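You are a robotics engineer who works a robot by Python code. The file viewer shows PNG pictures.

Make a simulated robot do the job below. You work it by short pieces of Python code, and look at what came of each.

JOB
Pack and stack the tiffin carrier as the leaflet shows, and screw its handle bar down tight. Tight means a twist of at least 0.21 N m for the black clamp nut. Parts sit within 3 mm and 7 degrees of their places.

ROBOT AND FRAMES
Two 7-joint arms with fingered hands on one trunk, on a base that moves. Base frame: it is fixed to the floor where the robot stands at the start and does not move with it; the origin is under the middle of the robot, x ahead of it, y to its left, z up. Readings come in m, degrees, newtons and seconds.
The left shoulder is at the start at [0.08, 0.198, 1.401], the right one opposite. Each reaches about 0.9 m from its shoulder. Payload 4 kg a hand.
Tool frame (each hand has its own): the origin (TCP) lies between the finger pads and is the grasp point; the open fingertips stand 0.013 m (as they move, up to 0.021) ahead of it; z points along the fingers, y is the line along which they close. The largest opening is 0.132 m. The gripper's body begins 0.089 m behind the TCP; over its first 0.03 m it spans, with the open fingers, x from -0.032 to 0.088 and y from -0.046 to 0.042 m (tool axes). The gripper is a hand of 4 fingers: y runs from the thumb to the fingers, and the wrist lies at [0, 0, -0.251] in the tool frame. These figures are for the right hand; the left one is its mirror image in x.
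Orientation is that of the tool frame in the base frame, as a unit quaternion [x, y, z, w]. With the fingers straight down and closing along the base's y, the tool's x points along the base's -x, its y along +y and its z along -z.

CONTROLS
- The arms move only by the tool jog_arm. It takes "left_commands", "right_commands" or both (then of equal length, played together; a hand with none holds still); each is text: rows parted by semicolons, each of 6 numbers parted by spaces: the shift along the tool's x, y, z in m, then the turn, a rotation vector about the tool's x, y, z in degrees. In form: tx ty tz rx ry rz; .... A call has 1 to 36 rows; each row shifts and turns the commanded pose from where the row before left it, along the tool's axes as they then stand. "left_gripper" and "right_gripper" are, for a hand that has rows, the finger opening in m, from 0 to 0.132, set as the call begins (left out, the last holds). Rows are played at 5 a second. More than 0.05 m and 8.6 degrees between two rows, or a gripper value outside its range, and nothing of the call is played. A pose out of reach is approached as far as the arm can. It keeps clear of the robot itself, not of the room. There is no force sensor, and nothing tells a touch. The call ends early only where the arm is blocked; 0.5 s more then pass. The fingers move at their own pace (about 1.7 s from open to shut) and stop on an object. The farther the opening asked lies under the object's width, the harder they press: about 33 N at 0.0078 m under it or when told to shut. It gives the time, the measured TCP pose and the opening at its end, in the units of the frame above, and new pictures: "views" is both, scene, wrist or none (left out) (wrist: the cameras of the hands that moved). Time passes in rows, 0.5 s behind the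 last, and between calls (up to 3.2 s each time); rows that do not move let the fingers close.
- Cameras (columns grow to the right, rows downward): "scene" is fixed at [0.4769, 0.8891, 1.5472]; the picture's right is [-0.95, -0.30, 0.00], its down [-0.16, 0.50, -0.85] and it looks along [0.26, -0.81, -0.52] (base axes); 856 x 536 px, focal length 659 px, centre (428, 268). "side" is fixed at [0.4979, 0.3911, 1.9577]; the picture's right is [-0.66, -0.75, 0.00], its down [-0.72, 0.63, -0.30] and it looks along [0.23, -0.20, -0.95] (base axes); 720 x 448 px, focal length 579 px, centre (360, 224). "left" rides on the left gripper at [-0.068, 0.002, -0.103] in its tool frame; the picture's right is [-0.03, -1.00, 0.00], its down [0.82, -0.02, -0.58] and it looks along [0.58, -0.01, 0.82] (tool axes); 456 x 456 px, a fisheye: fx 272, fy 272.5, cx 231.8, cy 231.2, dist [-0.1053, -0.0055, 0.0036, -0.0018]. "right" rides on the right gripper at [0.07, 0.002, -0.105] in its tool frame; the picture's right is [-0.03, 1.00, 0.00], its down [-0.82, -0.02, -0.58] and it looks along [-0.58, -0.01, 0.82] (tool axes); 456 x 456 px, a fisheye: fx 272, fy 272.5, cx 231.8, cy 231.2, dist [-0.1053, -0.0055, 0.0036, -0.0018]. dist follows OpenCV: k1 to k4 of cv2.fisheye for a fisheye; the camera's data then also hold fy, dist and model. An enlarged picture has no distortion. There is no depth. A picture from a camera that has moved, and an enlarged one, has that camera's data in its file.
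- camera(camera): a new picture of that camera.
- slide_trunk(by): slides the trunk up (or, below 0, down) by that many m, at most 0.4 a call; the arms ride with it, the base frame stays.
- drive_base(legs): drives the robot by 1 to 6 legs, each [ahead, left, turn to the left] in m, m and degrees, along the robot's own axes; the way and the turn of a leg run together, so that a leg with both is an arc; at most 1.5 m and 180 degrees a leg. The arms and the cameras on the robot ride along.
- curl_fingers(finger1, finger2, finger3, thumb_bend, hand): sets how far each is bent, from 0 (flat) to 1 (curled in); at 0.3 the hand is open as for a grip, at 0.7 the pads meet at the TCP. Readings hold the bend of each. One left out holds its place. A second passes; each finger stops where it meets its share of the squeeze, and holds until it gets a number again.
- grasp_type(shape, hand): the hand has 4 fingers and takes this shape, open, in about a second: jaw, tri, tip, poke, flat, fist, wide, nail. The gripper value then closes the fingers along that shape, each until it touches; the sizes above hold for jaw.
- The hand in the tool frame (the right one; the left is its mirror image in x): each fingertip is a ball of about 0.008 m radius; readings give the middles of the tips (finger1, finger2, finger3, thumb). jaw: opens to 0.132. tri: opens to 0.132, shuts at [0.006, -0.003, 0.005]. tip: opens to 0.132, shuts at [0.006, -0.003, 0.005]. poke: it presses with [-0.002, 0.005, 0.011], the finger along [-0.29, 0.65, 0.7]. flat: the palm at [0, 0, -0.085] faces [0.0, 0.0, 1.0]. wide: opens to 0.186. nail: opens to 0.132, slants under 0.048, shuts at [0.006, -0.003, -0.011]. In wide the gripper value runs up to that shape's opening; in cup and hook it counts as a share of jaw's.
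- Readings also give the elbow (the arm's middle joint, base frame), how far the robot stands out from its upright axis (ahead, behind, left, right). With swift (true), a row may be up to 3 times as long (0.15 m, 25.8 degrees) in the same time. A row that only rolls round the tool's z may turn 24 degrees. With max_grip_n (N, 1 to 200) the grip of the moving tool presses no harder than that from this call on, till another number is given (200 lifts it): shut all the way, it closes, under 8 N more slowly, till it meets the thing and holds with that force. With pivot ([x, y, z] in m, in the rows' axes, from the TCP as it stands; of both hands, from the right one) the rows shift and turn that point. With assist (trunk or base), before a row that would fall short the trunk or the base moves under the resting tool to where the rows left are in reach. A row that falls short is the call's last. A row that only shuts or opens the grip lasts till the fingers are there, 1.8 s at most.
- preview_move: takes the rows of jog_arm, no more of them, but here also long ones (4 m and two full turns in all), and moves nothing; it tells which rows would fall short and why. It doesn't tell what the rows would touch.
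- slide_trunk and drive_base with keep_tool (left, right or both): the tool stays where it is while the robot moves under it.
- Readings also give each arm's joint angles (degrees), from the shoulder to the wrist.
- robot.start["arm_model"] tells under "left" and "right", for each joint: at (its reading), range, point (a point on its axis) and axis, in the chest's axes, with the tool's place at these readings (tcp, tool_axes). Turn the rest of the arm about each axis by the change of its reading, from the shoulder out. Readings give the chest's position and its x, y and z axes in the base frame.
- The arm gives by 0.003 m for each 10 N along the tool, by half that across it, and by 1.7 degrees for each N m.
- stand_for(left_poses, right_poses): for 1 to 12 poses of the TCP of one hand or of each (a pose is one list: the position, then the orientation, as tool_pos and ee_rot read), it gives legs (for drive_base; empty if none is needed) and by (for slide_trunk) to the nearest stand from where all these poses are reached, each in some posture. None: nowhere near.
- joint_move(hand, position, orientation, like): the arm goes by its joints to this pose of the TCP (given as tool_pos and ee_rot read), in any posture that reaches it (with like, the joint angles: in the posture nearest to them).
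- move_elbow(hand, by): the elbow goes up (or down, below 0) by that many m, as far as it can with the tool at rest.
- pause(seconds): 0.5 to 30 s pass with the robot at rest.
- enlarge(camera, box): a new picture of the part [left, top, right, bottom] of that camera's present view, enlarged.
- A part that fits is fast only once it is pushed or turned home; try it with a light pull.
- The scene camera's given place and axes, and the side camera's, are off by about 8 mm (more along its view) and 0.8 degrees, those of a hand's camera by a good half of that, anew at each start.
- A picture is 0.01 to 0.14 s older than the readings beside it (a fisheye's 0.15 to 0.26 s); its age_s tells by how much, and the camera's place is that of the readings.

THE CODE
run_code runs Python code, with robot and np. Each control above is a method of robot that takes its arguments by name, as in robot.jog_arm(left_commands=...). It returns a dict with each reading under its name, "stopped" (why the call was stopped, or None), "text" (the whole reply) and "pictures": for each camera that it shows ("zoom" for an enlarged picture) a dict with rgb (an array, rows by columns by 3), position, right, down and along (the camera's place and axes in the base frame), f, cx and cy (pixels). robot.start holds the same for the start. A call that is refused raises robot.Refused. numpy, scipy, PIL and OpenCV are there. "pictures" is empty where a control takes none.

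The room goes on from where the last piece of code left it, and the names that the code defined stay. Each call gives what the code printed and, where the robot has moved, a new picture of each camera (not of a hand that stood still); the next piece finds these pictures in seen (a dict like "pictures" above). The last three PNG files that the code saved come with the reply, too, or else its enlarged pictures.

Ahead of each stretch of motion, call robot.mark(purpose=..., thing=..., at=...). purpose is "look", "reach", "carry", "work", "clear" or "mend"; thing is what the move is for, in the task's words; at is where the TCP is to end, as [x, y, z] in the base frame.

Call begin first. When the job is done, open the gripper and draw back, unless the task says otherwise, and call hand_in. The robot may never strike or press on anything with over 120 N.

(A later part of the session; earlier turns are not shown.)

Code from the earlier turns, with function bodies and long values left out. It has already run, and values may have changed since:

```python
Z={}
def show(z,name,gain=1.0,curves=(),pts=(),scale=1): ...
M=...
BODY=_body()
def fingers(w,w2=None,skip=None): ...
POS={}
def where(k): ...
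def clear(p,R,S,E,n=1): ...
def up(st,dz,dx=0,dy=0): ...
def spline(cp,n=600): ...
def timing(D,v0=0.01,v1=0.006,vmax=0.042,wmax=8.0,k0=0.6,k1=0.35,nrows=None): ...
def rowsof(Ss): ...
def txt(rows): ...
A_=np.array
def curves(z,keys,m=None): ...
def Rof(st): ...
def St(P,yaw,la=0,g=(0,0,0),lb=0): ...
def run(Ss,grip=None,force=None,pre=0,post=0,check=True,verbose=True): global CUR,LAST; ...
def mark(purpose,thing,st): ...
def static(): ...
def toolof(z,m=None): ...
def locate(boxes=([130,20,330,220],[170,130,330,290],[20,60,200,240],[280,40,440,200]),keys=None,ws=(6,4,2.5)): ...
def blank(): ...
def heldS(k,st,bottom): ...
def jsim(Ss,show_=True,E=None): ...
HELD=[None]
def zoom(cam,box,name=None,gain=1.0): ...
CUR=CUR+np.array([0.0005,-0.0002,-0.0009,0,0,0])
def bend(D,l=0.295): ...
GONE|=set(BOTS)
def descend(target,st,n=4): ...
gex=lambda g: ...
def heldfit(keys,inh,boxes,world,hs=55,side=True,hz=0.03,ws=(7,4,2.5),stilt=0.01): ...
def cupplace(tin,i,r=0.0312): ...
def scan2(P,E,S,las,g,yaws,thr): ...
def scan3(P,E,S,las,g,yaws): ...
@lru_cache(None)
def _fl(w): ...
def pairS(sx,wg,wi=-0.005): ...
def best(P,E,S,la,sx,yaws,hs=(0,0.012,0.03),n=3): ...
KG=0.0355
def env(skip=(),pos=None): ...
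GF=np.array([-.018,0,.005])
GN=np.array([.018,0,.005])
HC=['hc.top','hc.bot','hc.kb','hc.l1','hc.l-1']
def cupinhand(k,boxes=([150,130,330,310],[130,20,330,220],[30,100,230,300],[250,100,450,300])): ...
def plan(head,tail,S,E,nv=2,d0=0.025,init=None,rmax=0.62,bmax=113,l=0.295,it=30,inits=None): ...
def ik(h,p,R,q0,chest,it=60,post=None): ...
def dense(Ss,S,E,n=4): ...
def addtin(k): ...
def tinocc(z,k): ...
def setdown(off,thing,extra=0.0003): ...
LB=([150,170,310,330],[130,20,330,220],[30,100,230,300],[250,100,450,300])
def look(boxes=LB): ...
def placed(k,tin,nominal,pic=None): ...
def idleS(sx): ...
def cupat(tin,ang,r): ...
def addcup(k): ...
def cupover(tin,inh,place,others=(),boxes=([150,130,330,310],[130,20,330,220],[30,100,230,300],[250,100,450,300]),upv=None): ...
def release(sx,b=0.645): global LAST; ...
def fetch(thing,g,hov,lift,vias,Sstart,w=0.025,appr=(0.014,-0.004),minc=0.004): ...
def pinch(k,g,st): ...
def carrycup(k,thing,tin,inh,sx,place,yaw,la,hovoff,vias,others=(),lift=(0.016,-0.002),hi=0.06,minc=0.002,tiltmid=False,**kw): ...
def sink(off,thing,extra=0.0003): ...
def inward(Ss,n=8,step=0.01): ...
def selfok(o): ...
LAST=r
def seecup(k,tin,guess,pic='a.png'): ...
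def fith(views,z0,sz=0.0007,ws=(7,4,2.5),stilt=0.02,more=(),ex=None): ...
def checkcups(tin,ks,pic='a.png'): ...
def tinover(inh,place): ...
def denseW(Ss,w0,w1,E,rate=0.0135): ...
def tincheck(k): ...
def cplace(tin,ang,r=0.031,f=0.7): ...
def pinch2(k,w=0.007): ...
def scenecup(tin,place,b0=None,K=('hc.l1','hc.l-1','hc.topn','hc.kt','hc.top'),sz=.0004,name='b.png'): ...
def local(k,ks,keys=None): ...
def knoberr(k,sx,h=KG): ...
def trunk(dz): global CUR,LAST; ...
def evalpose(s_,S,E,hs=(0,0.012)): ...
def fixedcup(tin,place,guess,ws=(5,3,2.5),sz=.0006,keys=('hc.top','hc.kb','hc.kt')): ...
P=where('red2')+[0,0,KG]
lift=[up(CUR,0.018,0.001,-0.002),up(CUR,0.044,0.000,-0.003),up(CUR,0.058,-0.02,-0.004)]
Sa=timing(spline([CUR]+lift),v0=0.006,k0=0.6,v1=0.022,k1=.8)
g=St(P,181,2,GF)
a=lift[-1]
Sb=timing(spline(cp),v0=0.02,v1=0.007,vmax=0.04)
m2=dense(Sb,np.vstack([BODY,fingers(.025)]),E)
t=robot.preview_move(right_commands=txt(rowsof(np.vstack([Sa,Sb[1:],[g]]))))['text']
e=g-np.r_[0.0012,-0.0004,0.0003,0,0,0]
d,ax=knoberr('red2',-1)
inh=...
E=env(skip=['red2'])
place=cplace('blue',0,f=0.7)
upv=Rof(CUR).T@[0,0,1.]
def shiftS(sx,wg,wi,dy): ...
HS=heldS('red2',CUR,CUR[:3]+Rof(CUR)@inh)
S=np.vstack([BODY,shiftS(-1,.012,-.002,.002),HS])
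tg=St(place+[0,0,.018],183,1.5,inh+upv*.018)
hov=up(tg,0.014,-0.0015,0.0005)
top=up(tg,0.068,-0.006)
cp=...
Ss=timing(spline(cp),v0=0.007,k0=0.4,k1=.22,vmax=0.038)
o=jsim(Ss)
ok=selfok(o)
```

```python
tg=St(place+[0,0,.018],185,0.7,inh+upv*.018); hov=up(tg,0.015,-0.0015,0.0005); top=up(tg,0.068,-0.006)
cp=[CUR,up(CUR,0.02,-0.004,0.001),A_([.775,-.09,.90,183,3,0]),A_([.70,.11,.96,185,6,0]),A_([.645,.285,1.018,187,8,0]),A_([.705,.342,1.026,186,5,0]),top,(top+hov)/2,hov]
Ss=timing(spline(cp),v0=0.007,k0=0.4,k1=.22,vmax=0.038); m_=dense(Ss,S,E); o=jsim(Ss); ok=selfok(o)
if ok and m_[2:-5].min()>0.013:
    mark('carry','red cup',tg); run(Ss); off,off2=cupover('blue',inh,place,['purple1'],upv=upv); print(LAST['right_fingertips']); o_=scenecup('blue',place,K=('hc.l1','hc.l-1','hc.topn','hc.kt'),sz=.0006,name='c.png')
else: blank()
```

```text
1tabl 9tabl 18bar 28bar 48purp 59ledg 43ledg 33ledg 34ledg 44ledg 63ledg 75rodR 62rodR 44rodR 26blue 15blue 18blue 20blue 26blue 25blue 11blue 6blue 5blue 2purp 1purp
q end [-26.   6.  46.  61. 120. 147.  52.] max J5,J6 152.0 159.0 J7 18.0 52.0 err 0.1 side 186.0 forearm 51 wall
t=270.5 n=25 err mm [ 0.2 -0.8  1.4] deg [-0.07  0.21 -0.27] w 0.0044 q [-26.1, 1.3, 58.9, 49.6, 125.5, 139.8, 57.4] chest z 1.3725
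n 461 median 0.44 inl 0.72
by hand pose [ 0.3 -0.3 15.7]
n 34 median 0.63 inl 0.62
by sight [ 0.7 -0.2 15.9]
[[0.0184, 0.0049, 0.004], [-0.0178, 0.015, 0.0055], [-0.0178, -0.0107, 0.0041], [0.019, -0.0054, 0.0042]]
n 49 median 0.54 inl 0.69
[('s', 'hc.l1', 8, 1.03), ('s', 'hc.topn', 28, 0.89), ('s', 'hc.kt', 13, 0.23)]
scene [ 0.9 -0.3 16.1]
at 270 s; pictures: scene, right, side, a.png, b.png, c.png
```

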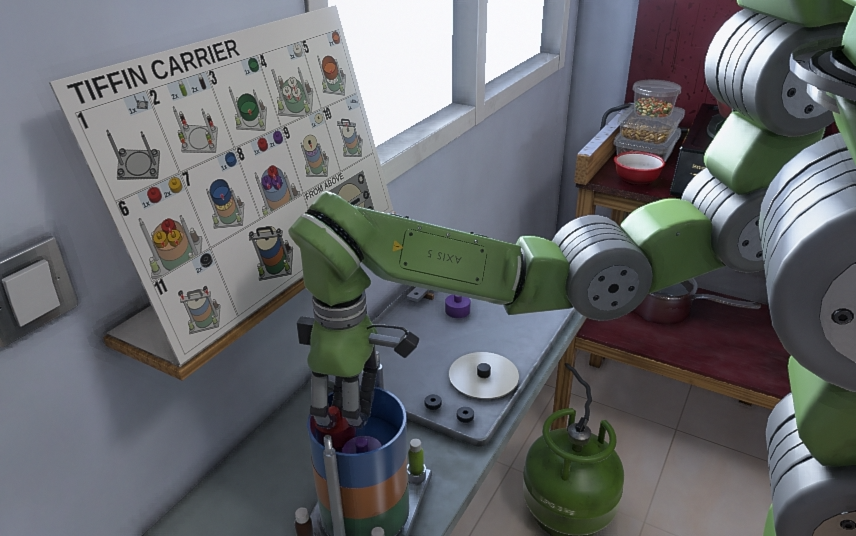

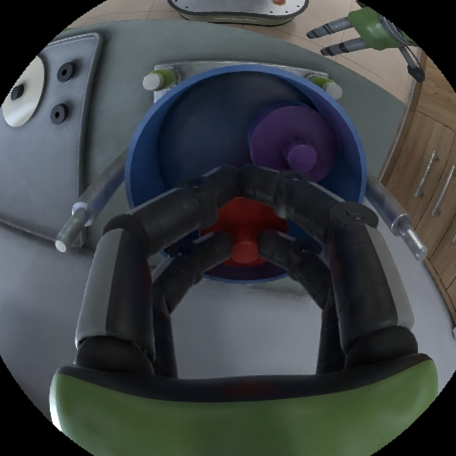

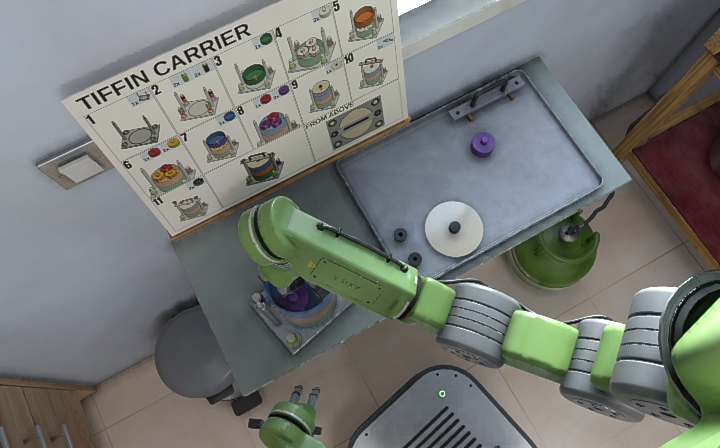

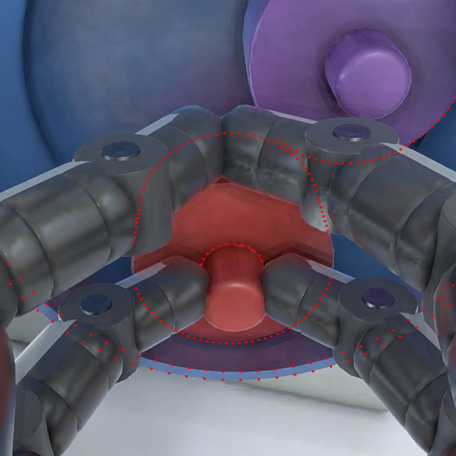

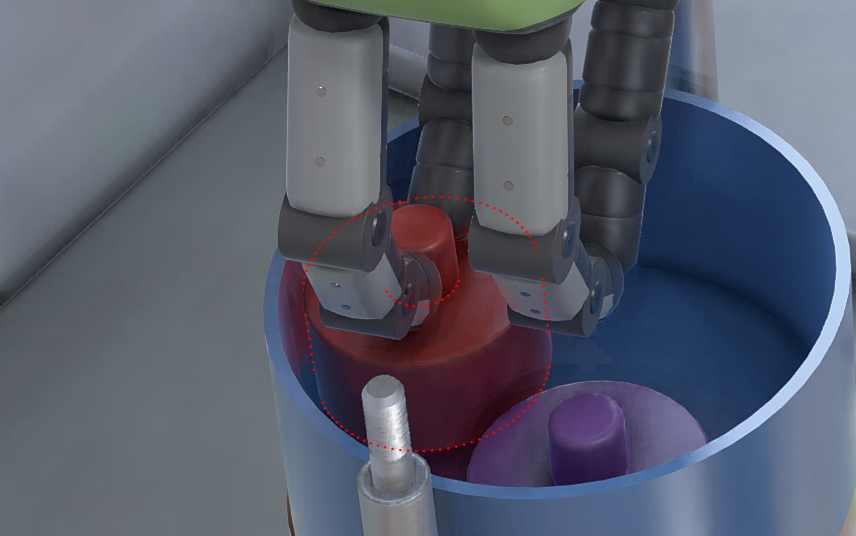

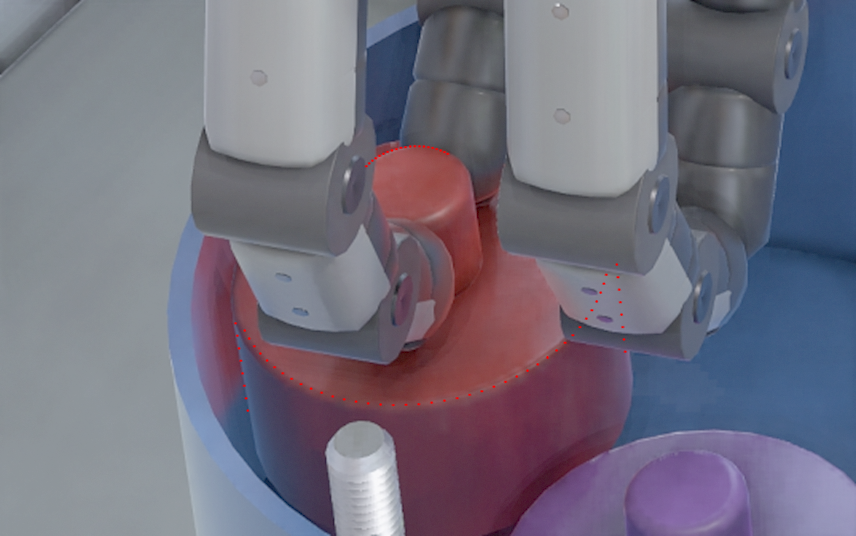

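```python
setdown(np.array([0.3,-0.4,15.9])/1000,'red cup',extra=0.0); print(LAST['right_fingertips'])
M.update(htx=0,hty=0); o_=scenecup('blue',place,place+[0.0003,0,0],K=('hc.l1','hc.l-1','hc.topn','hc.kt'),sz=.0005,name='c.png')
off,off2=cupover('blue',inh,place,['purple1'])
```

```text
t=271.8 n=4 err mm [1.8 0.6 1.4] deg [-0.07  0.21 -0.27] w 0.0044 q [-26.2, 1.7, 55.8, 50.8, 127.7, 136.9, 59.6] chest z 1.3725
[[0.0184, 0.0049, 0.004], [-0.0178, 0.015, 0.0055], [-0.0178, -0.0107, 0.0041], [0.019, -0.0054, 0.0042]]
n 36 median 0.58 inl 0.69
[('s', 'hc.topn', 23, 0.58), ('s', 'hc.kt', 13, 0.46)]
scene [ 1.  -0.1  0.1]
n 379 median 0.49 inl 0.7
by hand pose [-0.3  0.   0.1]
n 10 median 0.79 inl 0.5
by sight [0.4 0.3 0.2]
at 272 s; pictures: scene, right, side, c.png, a.png, b.png
```

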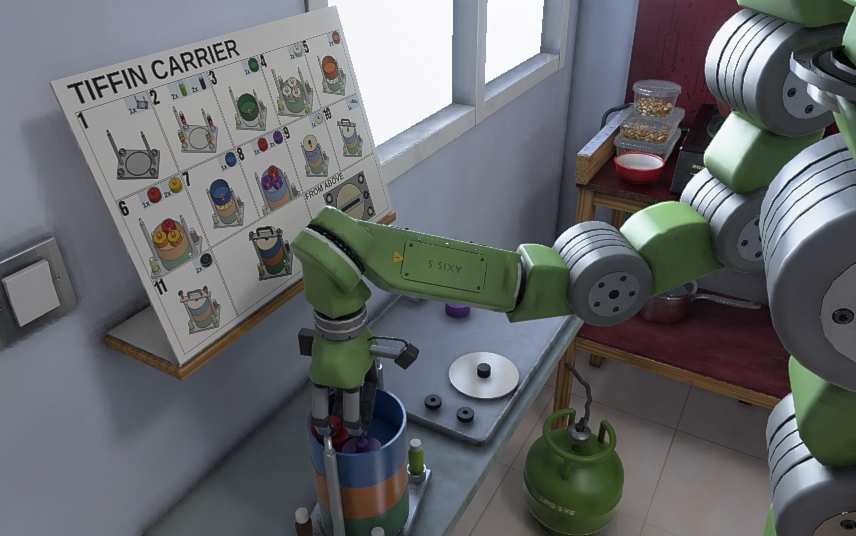

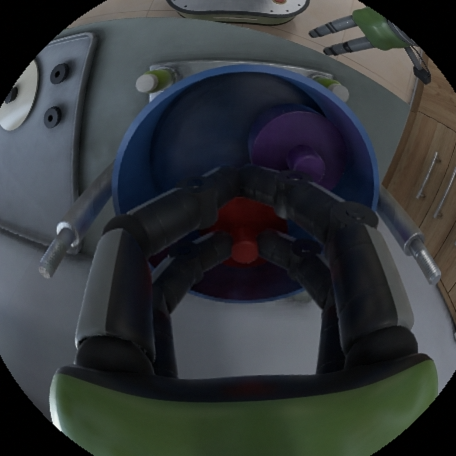

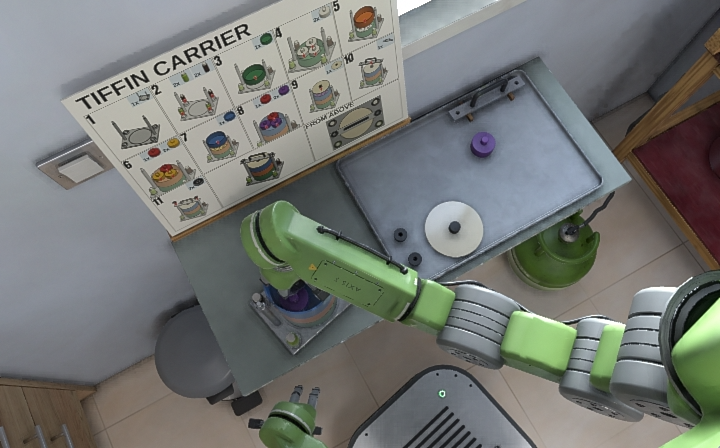

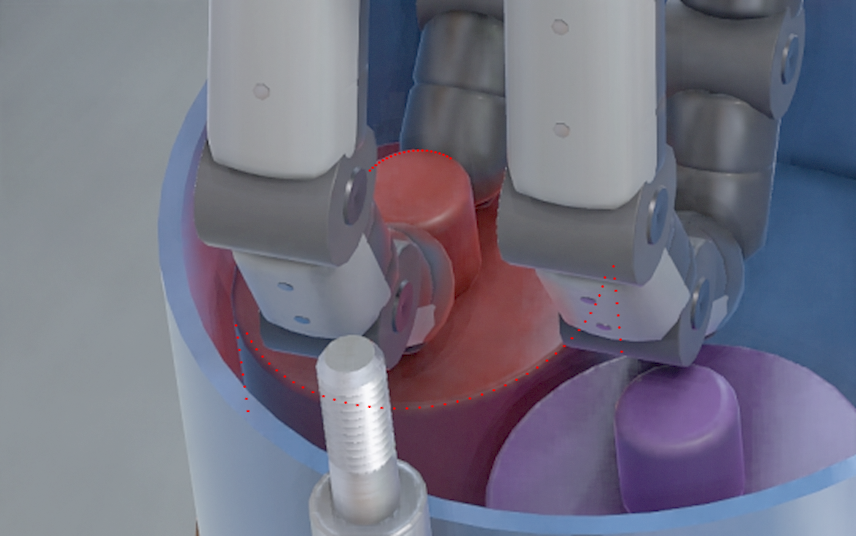

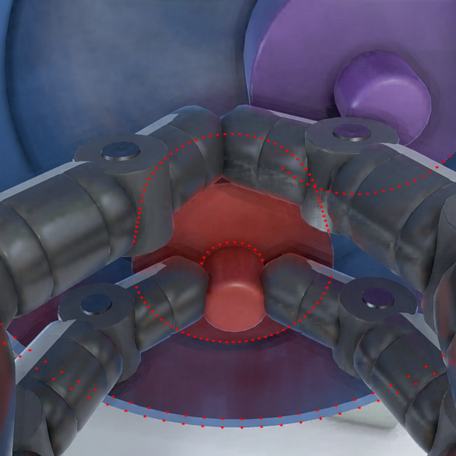

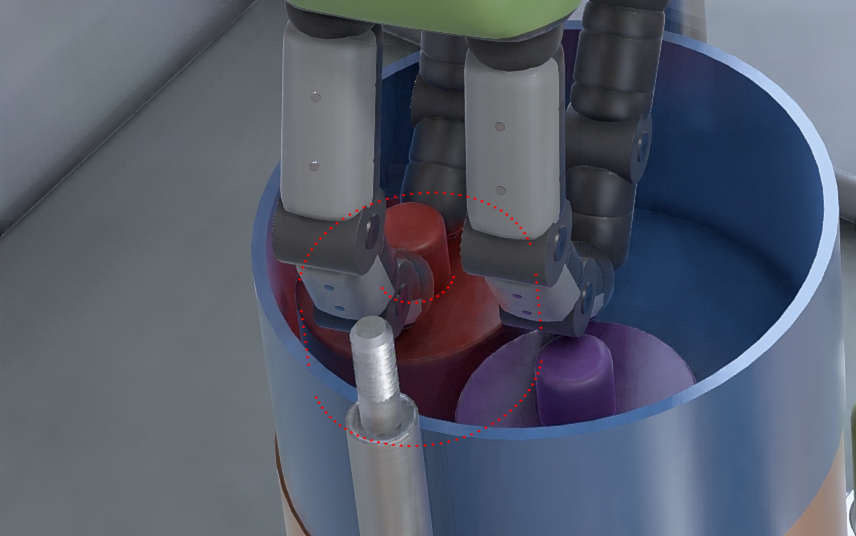

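```python
POS['red2']=place+[0.0008,0,0]
mark('clear','red cup',up(CUR,0.05)); LAST=robot.curl_fingers(hand='right',finger2=0.629,finger3=0.649); print(LAST['right_fingertips'])
HELD[0]=False; E=env(); g=St(where('purple2')+[0,0,KG],242,3.5,GN); hov=up(g,0.014)
lift=[up(CUR,0.014,-0.0005,0),up(CUR,0.036,-0.003,0.0),up(CUR,0.044,-0.025,0.001)]
Sa=timing(spline([CUR]+lift),v0=0.006,k0=0.6,v1=0.022,k1=.8); m1=dense(Sa,np.vstack([BODY,shiftS(-1,.022,-.002,.002)]),E); a=lift[-1]
cp=[a,up(a,0.003,-0.02,0.0),A_([.665,.325,1.0,196,5,0]),A_([.675,.18,.96,214,5,0]),A_([.74,-.04,.89,236,3.5,0]),up(hov,0.018,-0.004,0.018),hov]
Sb=timing(spline(cp),v0=0.02,v1=0.007,vmax=0.04); m2=dense(Sb,np.vstack([BODY,fingers(.025)]),E); o=jsim(np.vstack([Sa,Sb,[g]])); ok=selfok(o)
t=robot.preview_move(right_commands=txt(rowsof(np.vstack([Sa,Sb[1:],[g]]))))['text']; print(ok,t[:60])
if ok and m2[:-3].min()>0.012 and m1[1:].min()>0.001 and 'short' not in t:
    run(Sa); mark('reach','purple cup',g); run(Sb,grip=0.025); tincheck('blue'); checkcups('blue',[('purple1',120),('red2',0)],'b.png'); st,ks=look(); loc=local('purple2',ks); show(Z[ks[1]],'a.png',1.5,curves(Z[ks[1]],static()))
else: blank()
```

```text
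[[0.0184, 0.0049, 0.004], [-0.0188, 0.0211, 0.0044], [-0.0181, -0.0173, 0.0054], [0.019, -0.0054, 0.0042]]
-1purp 2red2 7red2 21red2
21blue 21blue 17blue 18blue 28blue 49blue 73rodR 73ledg 58ledg 49ledg 48ledg 49ledg 63ledg 47purp 28purp 17purp 11purp 9purp
q end [ 35.  17.  41.  25. 153. 100. -38.] max J5,J6 153.0 149.0 J7 -39.0 60.0 err 0.2 side 177.0 forearm 74 leaflet
trunk: [[-0.017, 0.187], [-0.005, 0.181]]
False every row is in reach
right fingertips at the last pose, as
at 274 s; pictures: scene, right, side, n.png
```

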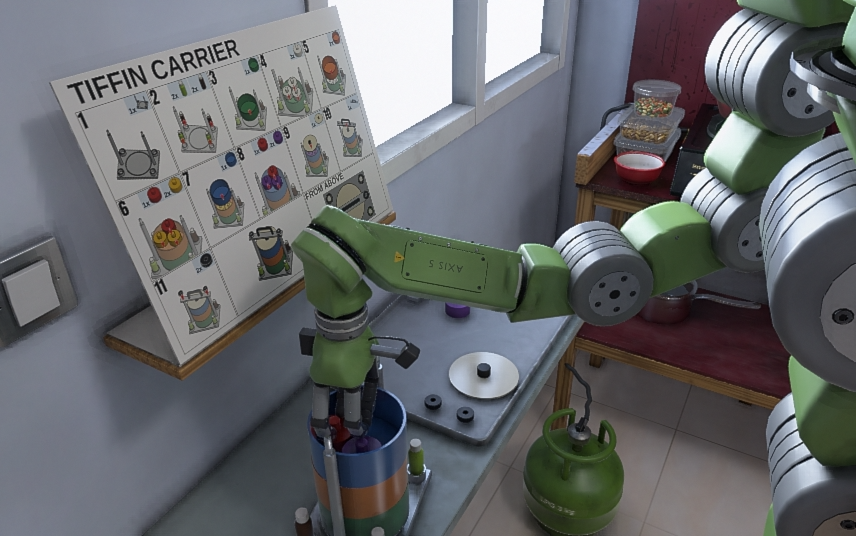

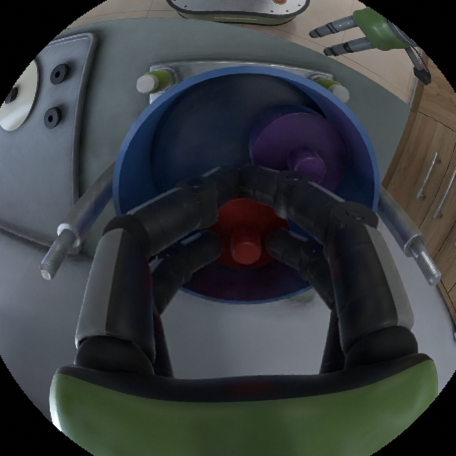

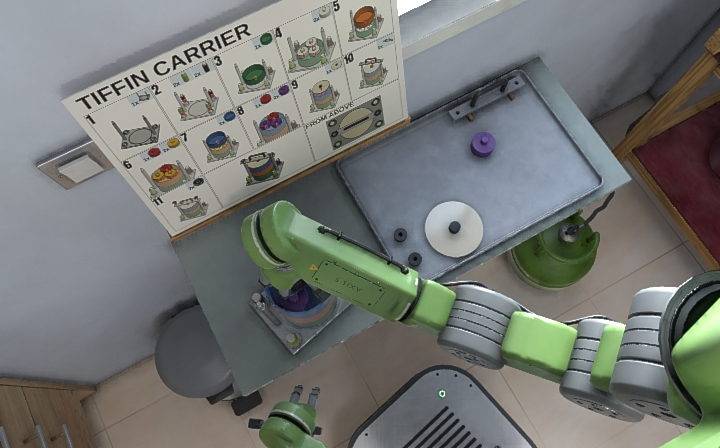

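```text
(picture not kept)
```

```python
cp=[a,up(a,0.003,-0.02,0.0),A_([.67,.32,1.0,196,3,0]),A_([.705,.17,.96,214,2,0]),A_([.755,-.04,.89,236,3,0]),up(hov,0.018,-0.002,0.018),hov]
Sb=timing(spline(cp),v0=0.02,v1=0.007,vmax=0.04); m2=dense(Sb,np.vstack([BODY,fingers(.025)]),E); o=jsim(np.vstack([Sa,Sb,[g]])); ok=selfok(o)
t=robot.preview_move(right_commands=txt(rowsof(np.vstack([Sa,Sb[1:],[g]]))))['text']; print(ok,t[:60])
if ok and m2[:-3].min()>0.012 and m1[1:].min()>0.001 and 'short' not in t:
    run(Sa); mark('reach','purple cup',g); run(Sb,grip=0.025); tincheck('blue'); checkcups('blue',[('purple1',120),('red2',0)],'b.png'); st,ks=look(); loc=local('purple2',ks); show(Z[ks[1]],'a.png',1.5,curves(Z[ks[1]],static()))
else: blank()
```

```text
21blue 21blue 15blue 13blue 21blue 40blue 54rodR 47ledg 35ledg 30ledg 27leaf 32ledg 53ledg 47purp 29purp 18purp 11purp 9purp
q end [ 35.  17.  41.  24. 153. 100. -38.] max J5,J6 153.0 149.0 J7 -39.0 60.0 err 0.2 side 183.0 forearm 55 leaflet
True every row is in reach
right fingertips at the last pose, as 
t=275.0 n=4 err mm [ 2.3 -1.   0.9] deg [ 0.04  0.43 -0.28] w 0.0 q [-27.6, -5.3, 68.0, 50.8, 119.4, 147.7, 52.7] chest z 1.3725
t=279.7 n=18 err mm [ 1.5 -0.6  2.5] deg [-0.25  0.19 -0.07] w 0.0258 q [35.1, 15.9, 42.7, 27.0, 151.3, 103.7, -39.3] chest z 1.3765
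n 315 median 0.15 inl 0.97
blue [0.7492 0.341  0.907 ] vs frame centre [-0.7 -0.3]
purple1 off mm [-0.9 -0.7] 1.2 [(33, 0.29), (13, 0.17), (39, 0.12)]
red2 off mm [0.6 0.7] 0.9 [(23, 0.24), (31, 0.41), (28, 0.1)]
n 83 median 0.18 inl 0.93
cam off [-1.5 -0.2 -0.6  0.4  1.   0.6] seen-cmd mm [ 0.4 -1.1  0.6] [-0.33  0.22 -0.15]
local shift [0. 0. 0.] [('purple2.top', 19, 0.14), ('purple2.top', 11, 0.1), ('purple2.bot', 22, 0.23), ('purple2.bot', 9, 0.4), ('purple2.bot', 7, 0.26)]
at 280 s; pictures: scene, right, side, b.png, a.png
```

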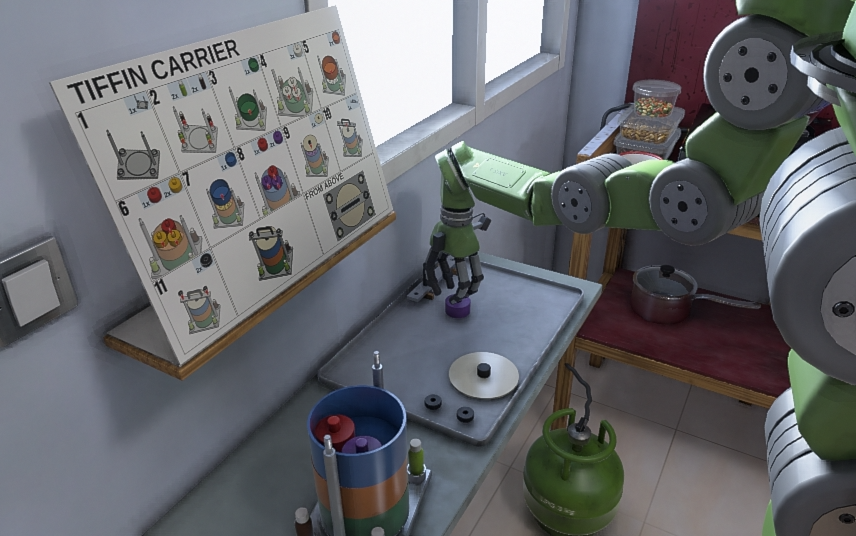

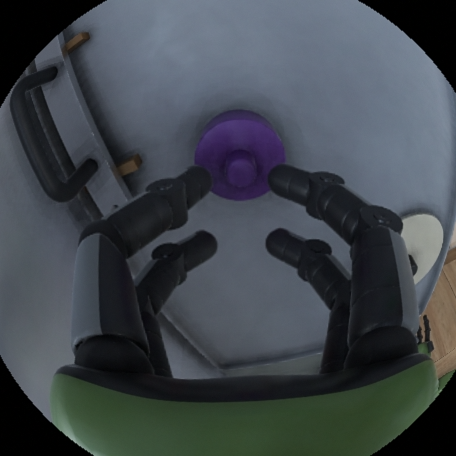

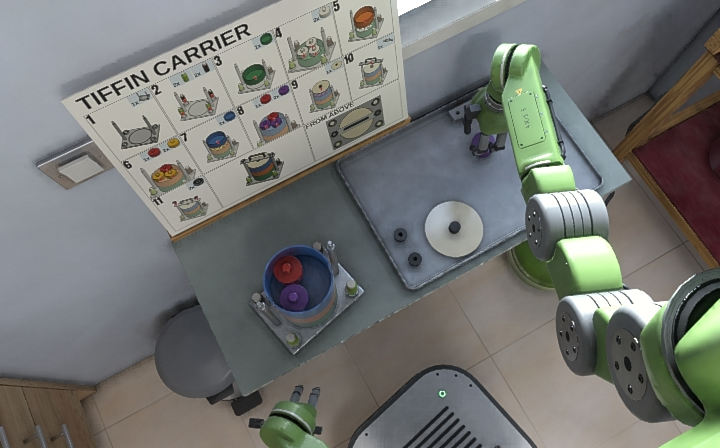

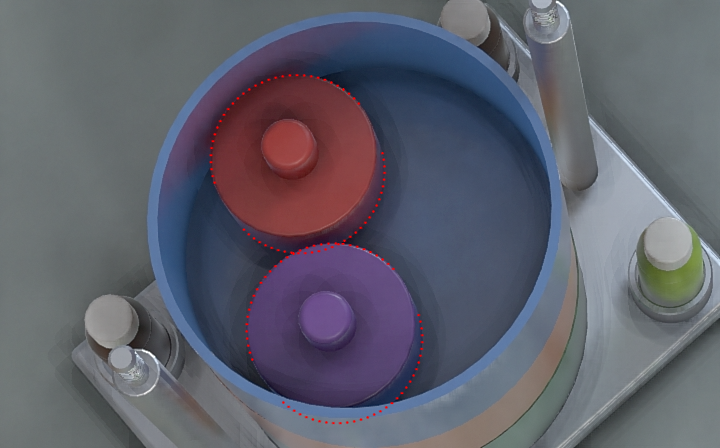

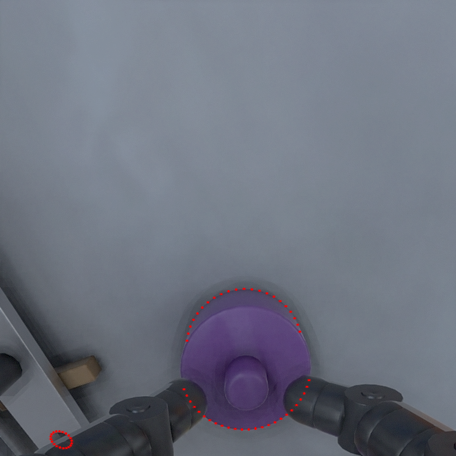

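```python
z=zoom('right',[0,20,210,230],'c.png',1.5); z['grp']=Z[ks[0]]['grp']; Z['bar2']=z
e=g-np.r_[0.0007,-0.0005,0.0003,0,0,0]
run(np.array([CUR,up(e,0.0075),up(e,0.0025),e]),check=False); d,ax=knoberr('purple2',1)
if abs(d[:2]@ax)<0.0009: inh=pinch2('purple2',0.0)
```

```text
t=280.7 n=3 err mm [ 0.9 -1.3 -0.1] deg [-0.25  0.19 -0.07] w 0.0258 q [35.1, 17.2, 39.6, 26.6, 152.6, 100.7, -38.1] chest z 1.3765
n 103 median 0.13 inl 0.93
cam off [-0.1 -0.7  1.6  0.1  0.2  0.4] seen-cmd mm [ 0.4 -0.1  0.3] [-0.3  0.2 -0. ]
local shift [-0.  0.  0.] [('purple2.top', 24, 0.14), ('purple2.top', 16, 0.07), ('purple2.bot', 24, 0.24), ('purple2.top', 6, 0.07), ('purple2.bot', 10, 0.25), ('purple2.bot', 7, 0.14)]
tip-knob along x -0.2 across -0.5 height 35.4
t=281.8 n=1 err mm [ 0.7 -1.4 -0.1] deg [-0.25  0.19 -0.07] w 0.0111 q [35.1, 17.1, 39.7, 26.6, 152.6, 100.7, -38.1] chest z 1.3764
[[0.0173, 0.0147, 0.0047], [-0.0179, 0.0093, 0.0055], [-0.0182, -0.0097, 0.0055], [0.0183, -0.0149, 0.0055]]
n 125 median 0.64 inl 0.61
moved [-0.8  0.4 -0.1] knob in tool [18.3 -0.6  3.9]
at 282 s; pictures: scene, right, side, c.png, a.png
```

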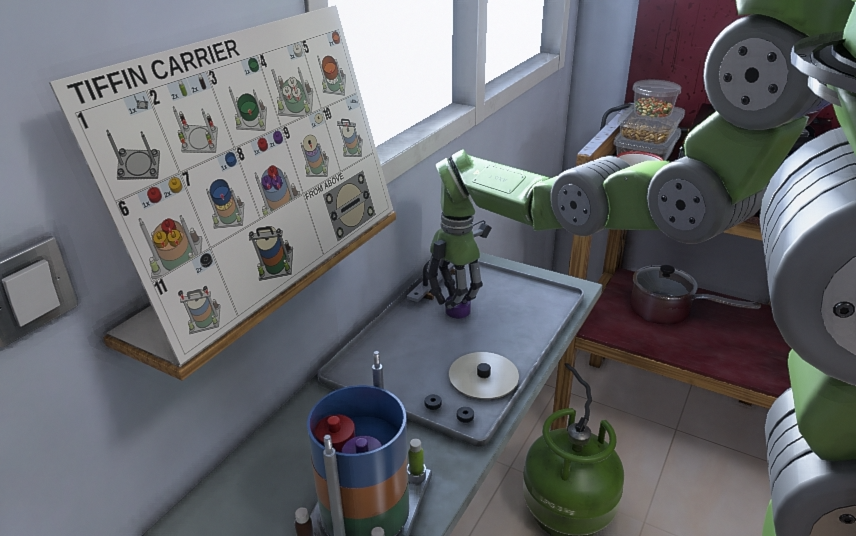

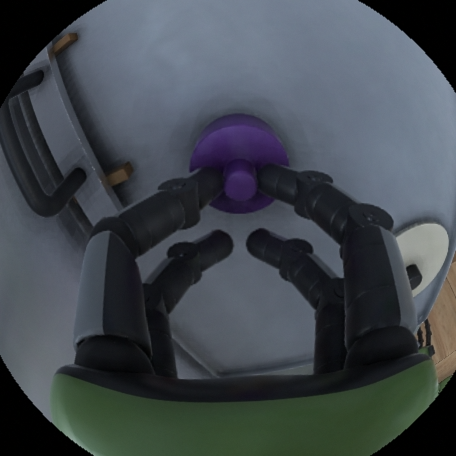

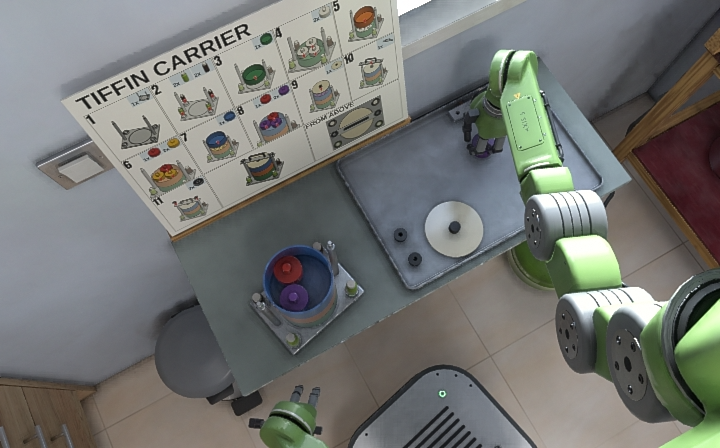

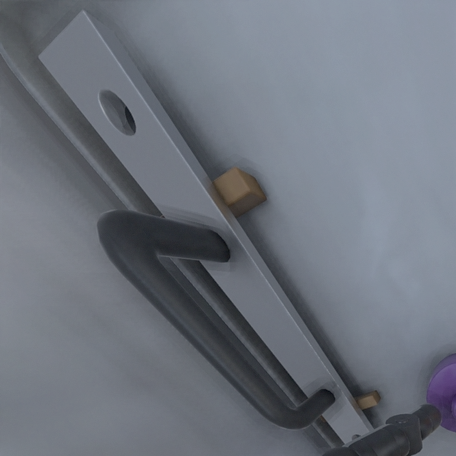

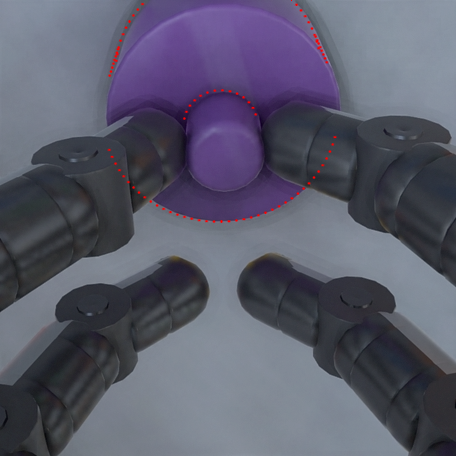

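```python
r=robot.camera(camera='right'); print([k for k in r if 'right' in k][:12], r.get('right_fingertips'), r.get('time'))
if 'right_fingertips' in r: LAST=r
M['purple2_x'],M['purple2_y']=M['purple2_x'],M['purple2_y']
b=where('purple2'); GONE.discard('purple2'); st,ks=locate(LB); GONE.add('purple2'); p,R=toolof(Z[ks[0]]); print('if unmoved',(R.T@(b+[0,0,KG]-p)*1000).round(1))
M.update(hx=b[0],hy=b[1],hz=b[2],htx=0,hty=0); hb=fith({ks[0]:HC,ks[1]:HC},b[2],sz=0.0003,ws=(5,3,2.5),stilt=0.003); inh=R.T@(hb-p); print('knob in tool',(R.T@(hb+[0,0,KG]-p)*1000).round(1)); show(Z[ks[0]],'a.png',1.5,curves(Z[ks[0]],HC))
```

```text
[] None None
n 92 median 0.18 inl 0.92
cam off [ 0.6 -1.1  1.2  0.3  0.2  0.5] seen-cmd mm [ 0.9 -0.6 -0. ] [-0.3   0.22  0.  ]
if unmoved [18.   0.1  4.6]
n 83 median 0.22 inl 0.89
knob in tool [18.   0.2  4.5]
at 282 s; pictures: a.png
```

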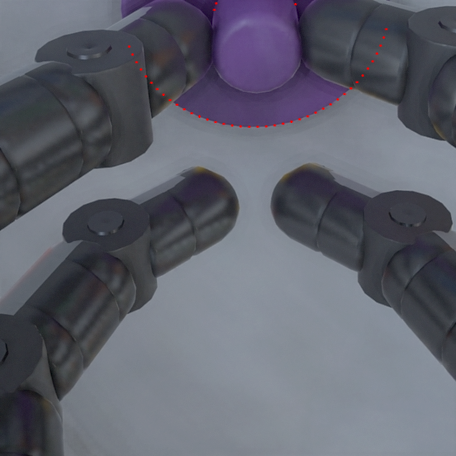

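```python
r=run([CUR],post=2); print(r['right_fingertips'])
HELD[0]=True; E=env(skip=['purple2']); place=cplace('blue',240,f=0.5); upv=Rof(CUR).T@[0,0,1.]; print(place,CUR.round(3))
for la in(3.5,5):
  for y in (238,240,242,244):
    tg=St(place+[0,0,.018],y,la,inh+upv*.018); print(la,y,clear(tg[:3],Rof(tg),np.vstack([BODY,pairS(1,.011,-.002)]),E,3),clear(tg[:3],Rof(tg),np.vstack([BODY,pairS(1,.022,-.002)]),E,1))
HS=heldS('purple2',CUR,CUR[:3]+Rof(CUR)@inh); S=np.vstack([BODY,pairS(1,.012,-.002),HS])
tg=St(place+[0,0,.018],241,4,inh+upv*.018); hov=up(tg,0.029,0.0,0.001); top=up(tg,0.068,0.002,0.005)
cp=[CUR,up(CUR,0.022,-0.002,0.003),A_([.745,-.02,.905,242,3.5,0]),A_([.70,.15,.965,242,4,-2]),A_([.645,.295,1.02,242,4,-3]),A_([.70,.335,1.028,241,4,-1]),top,(top+hov)/2,hov]
Ss=timing(spline(cp),v0=0.007,k0=0.4,k1=.22,vmax=0.038); m_=dense(Ss,S,E); o=jsim(Ss); ok=selfok(o); print(ok); blank()
```

```text
t=282.4 n=2 err mm [ 0.7 -1.5 -0.2] deg [-0.25  0.29 -0.13] w 0.0082 q [35.2, 17.1, 39.6, 26.7, 152.7, 100.7, -38.1] chest z 1.3764
[[0.0179, 0.0125, 0.0051], [-0.0181, 0.0048, 0.0048], [-0.0189, -0.0062, 0.0045], [0.0181, -0.0128, 0.0035]]
[0.7345 0.314  0.914 ] [  0.763  -0.145   0.829 242.      3.5     0.   ]
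3.5 238 [(2.5, 'red2'), (2.6, 'purple1'), (3.3, 'blue')] (0.00019605844436148406, 'blue')
3.5 240 [(2.1, 'purple1'), (2.7, 'red2'), (3.9, 'blue')] (0.0009577860048612784, 'blue')
3.5 242 [(1.7, 'purple1'), (3.0, 'red2'), (4.4, 'blue')] (0.001478040498514379, 'blue')
3.5 244 [(1.4, 'purple1'), (3.5, 'red2'), (3.7, 'blue')] (0.0007118895572705407, 'blue')
5 238 [(2.6, 'blue'), (3.5, 'purple1'), (3.6, 'red2')] (-0.0003818907954172314, 'blue')
5 240 [(3.1, 'purple1'), (3.3, 'blue'), (3.8, 'red2')] (0.00036772270648726367, 'blue')
5 242 [(2.7, 'purple1'), (3.8, 'blue'), (4.0, 'red2')] (0.0008802057335779694, 'blue')
5 244 [(2.5, 'purple1'), (3.1, 'blue'), (4.4, 'red2')] (0.00012587704464878807, 'blue')
0tabl 8tabl 17tabl 28tabl 42tabl 56tabl 42ledg 33ledg 31ledg 40ledg 56ledg 73ledg 59rodR 45rodR 44rodR 29blue 20blue 20blue 20blue 17blue 10blue 5blue 4blue 3blue
q end [-25.  -9.  72.  47. 132. 136.   4.] max J5,J6 153.0 145.0 J7 -39.0 4.0 err 0.2 side 181.0 forearm 63 leaflet
True
at 282 s; pictures: scene, side, n.png
```

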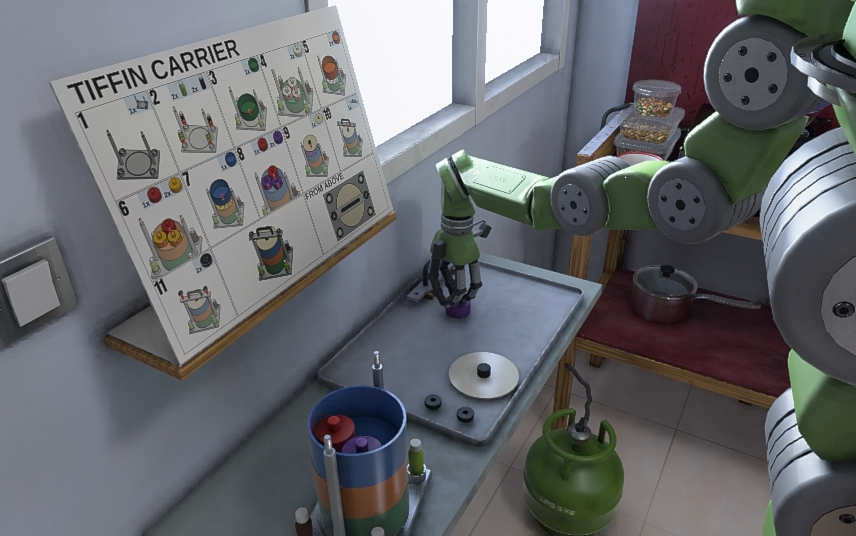

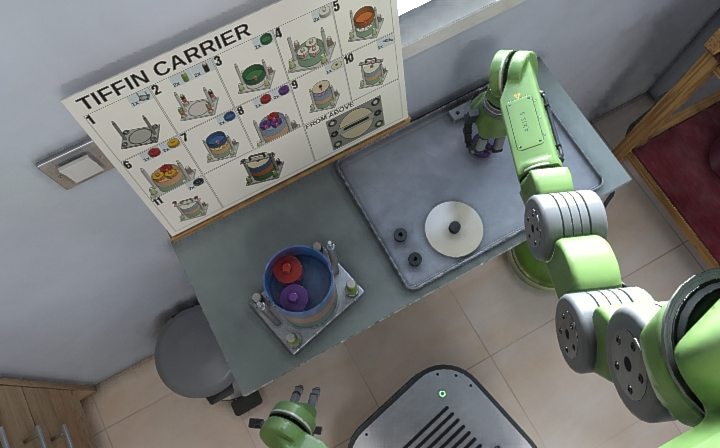

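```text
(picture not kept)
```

```python
tg=St(place+[0,0,.018],241.5,3.5,inh+upv*.018); hov=up(tg,0.029,0.0,0.001); top=up(tg,0.068,0.002,0.005)
cp=cp[:-3]+[top,(top+hov)/2,hov]; Ss=timing(spline(cp),v0=0.007,k0=0.4,k1=.22,vmax=0.038); m_=dense(Ss,S,E)
mark('carry','purple cup',tg); run(Ss); off,off2=cupover('blue',inh,place,['purple1','red2'],upv=upv); print(LAST['right_fingertips']); o_=scenecup('blue',place,K=('hc.l1','hc.l-1','hc.topn','hc.top','hc.bot'),sz=.0006,name='c.png')
```

```text
0tabl 8tabl 17tabl 28tabl 42tabl 56tabl 42ledg 33ledg 31ledg 40ledg 56ledg 73ledg 59rodR 45rodR 44rodR 29blue 20blue 20blue 20blue 17blue 10blue 5blue 4blue 3blue
t=288.3 n=24 err mm [ 0.8 -0.6  1.8] deg [-0.01 -0.16  0.01] w 0.0081 q [-24.7, -7.9, 69.9, 49.0, 129.3, 138.5, 1.2] chest z 1.3738
n 421 median 0.45 inl 0.8
by hand pose [ 1.2  1.4 29.2]
n 116 median 0.43 inl 0.86
by sight [ 1.9  1.7 29.9]
[[0.0185, 0.0132, 0.0043], [-0.0181, 0.0046, 0.0054], [-0.0189, -0.0062, 0.0045], [0.0181, -0.0128, 0.0035]]
n 62 median 0.57 inl 0.74
[('s', 'hc.l-1', 6, 1.95), ('s', 'hc.topn', 22, 0.86), ('s', 'hc.top', 7, 0.29), ('s', 'hc.bot', 27, 0.41)]
scene [ 1.8  2.1 30.2]
at 288 s; pictures: scene, right, side, a.png, b.png, c.png
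```

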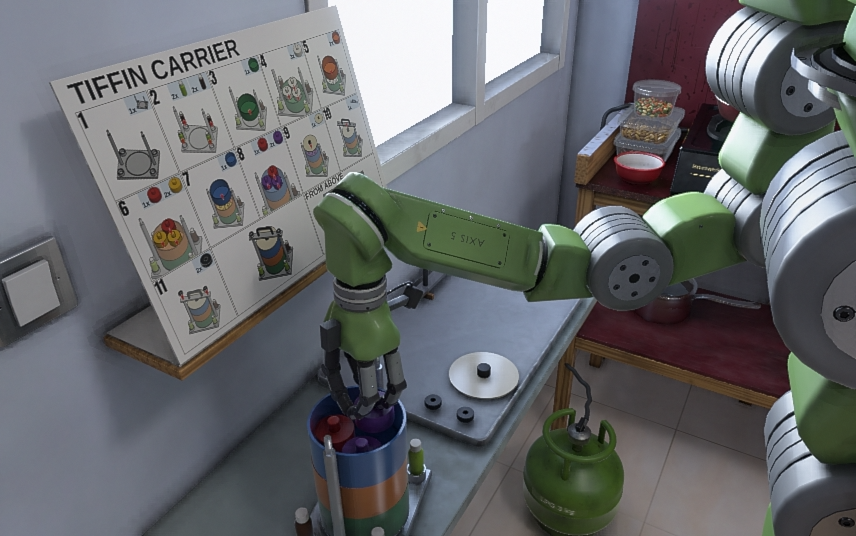

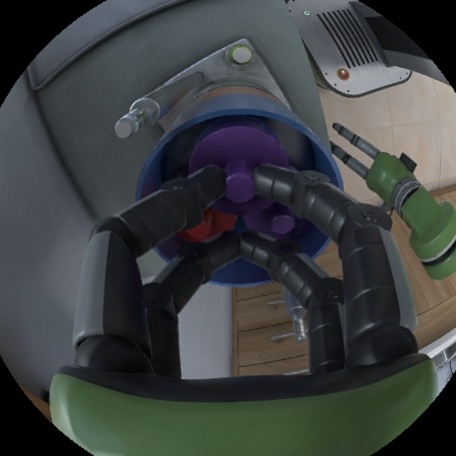

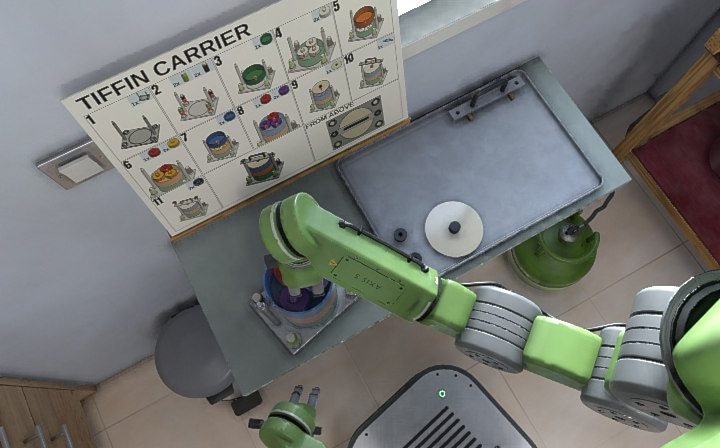

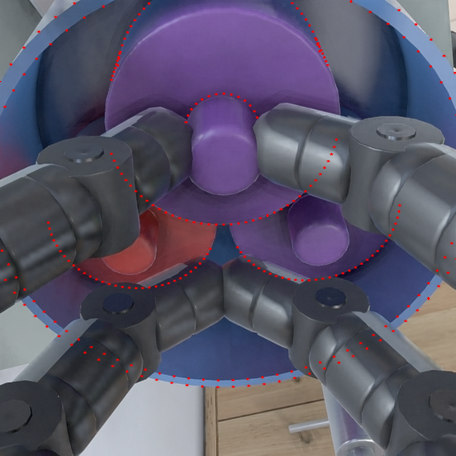

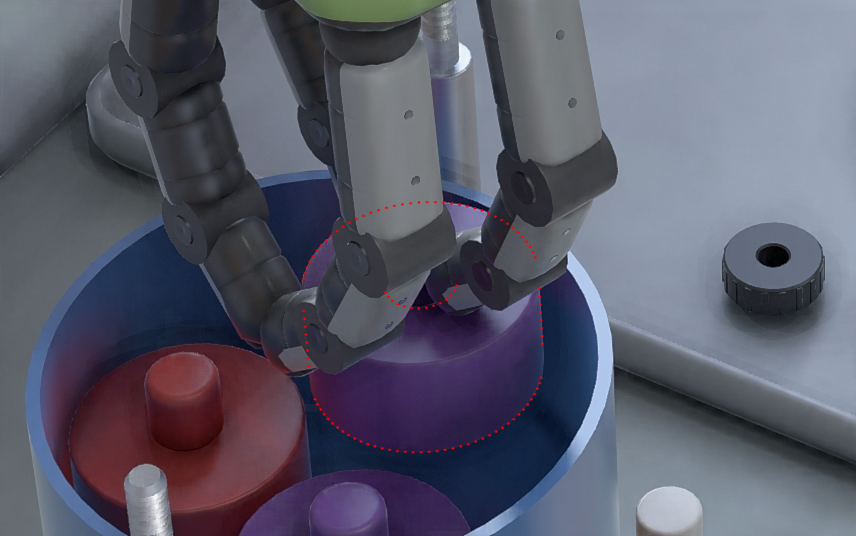

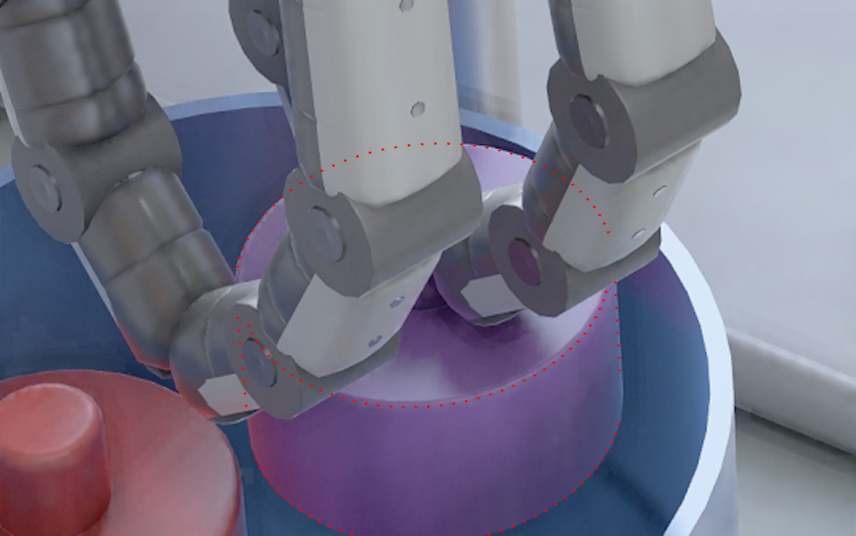

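```python
sink(np.array([1.7,0.8,29.7])/1000,'purple cup',extra=0.0002); print(LAST['right_fingertips'])
off,off2=cupover('blue',inh,place,['purple1','red2'])
o_=scenecup('blue',place,np.r_[M['hx'],M['hy'],place[2]],K=('hc.l1','hc.l-1','hc.topn','hc.top','hc.bot'))
```

```text
t=289.8 n=6 err mm [ 2.3 -1.9  0.8] deg [-0.01 -0.16  0.01] w 0.0082 q [-24.6, -8.2, 64.8, 51.6, 132.9, 133.3, 4.7] chest z 1.3738
[[0.0185, 0.0132, 0.0043], [-0.0181, 0.0046, 0.0054], [-0.0189, -0.0062, 0.0045], [0.0181, -0.0128, 0.0035]]
n 352 median 0.54 inl 0.83
by hand pose [-1.  -0.4 -0.1]
n 44 median 0.37 inl 0.93
by sight [-0.1  0.2  0.3]
n 39 median 0.5 inl 0.72
[('s', 'hc.l-1', 5, 1.04), ('s', 'hc.topn', 19, 0.4), ('s', 'hc.top', 10, 0.42), ('s', 'hc.bot', 5, 1.68)]
scene [ 0.1 -0.1  0.1]
at 290 s; pictures: scene, right, side, a.png, b.png
```

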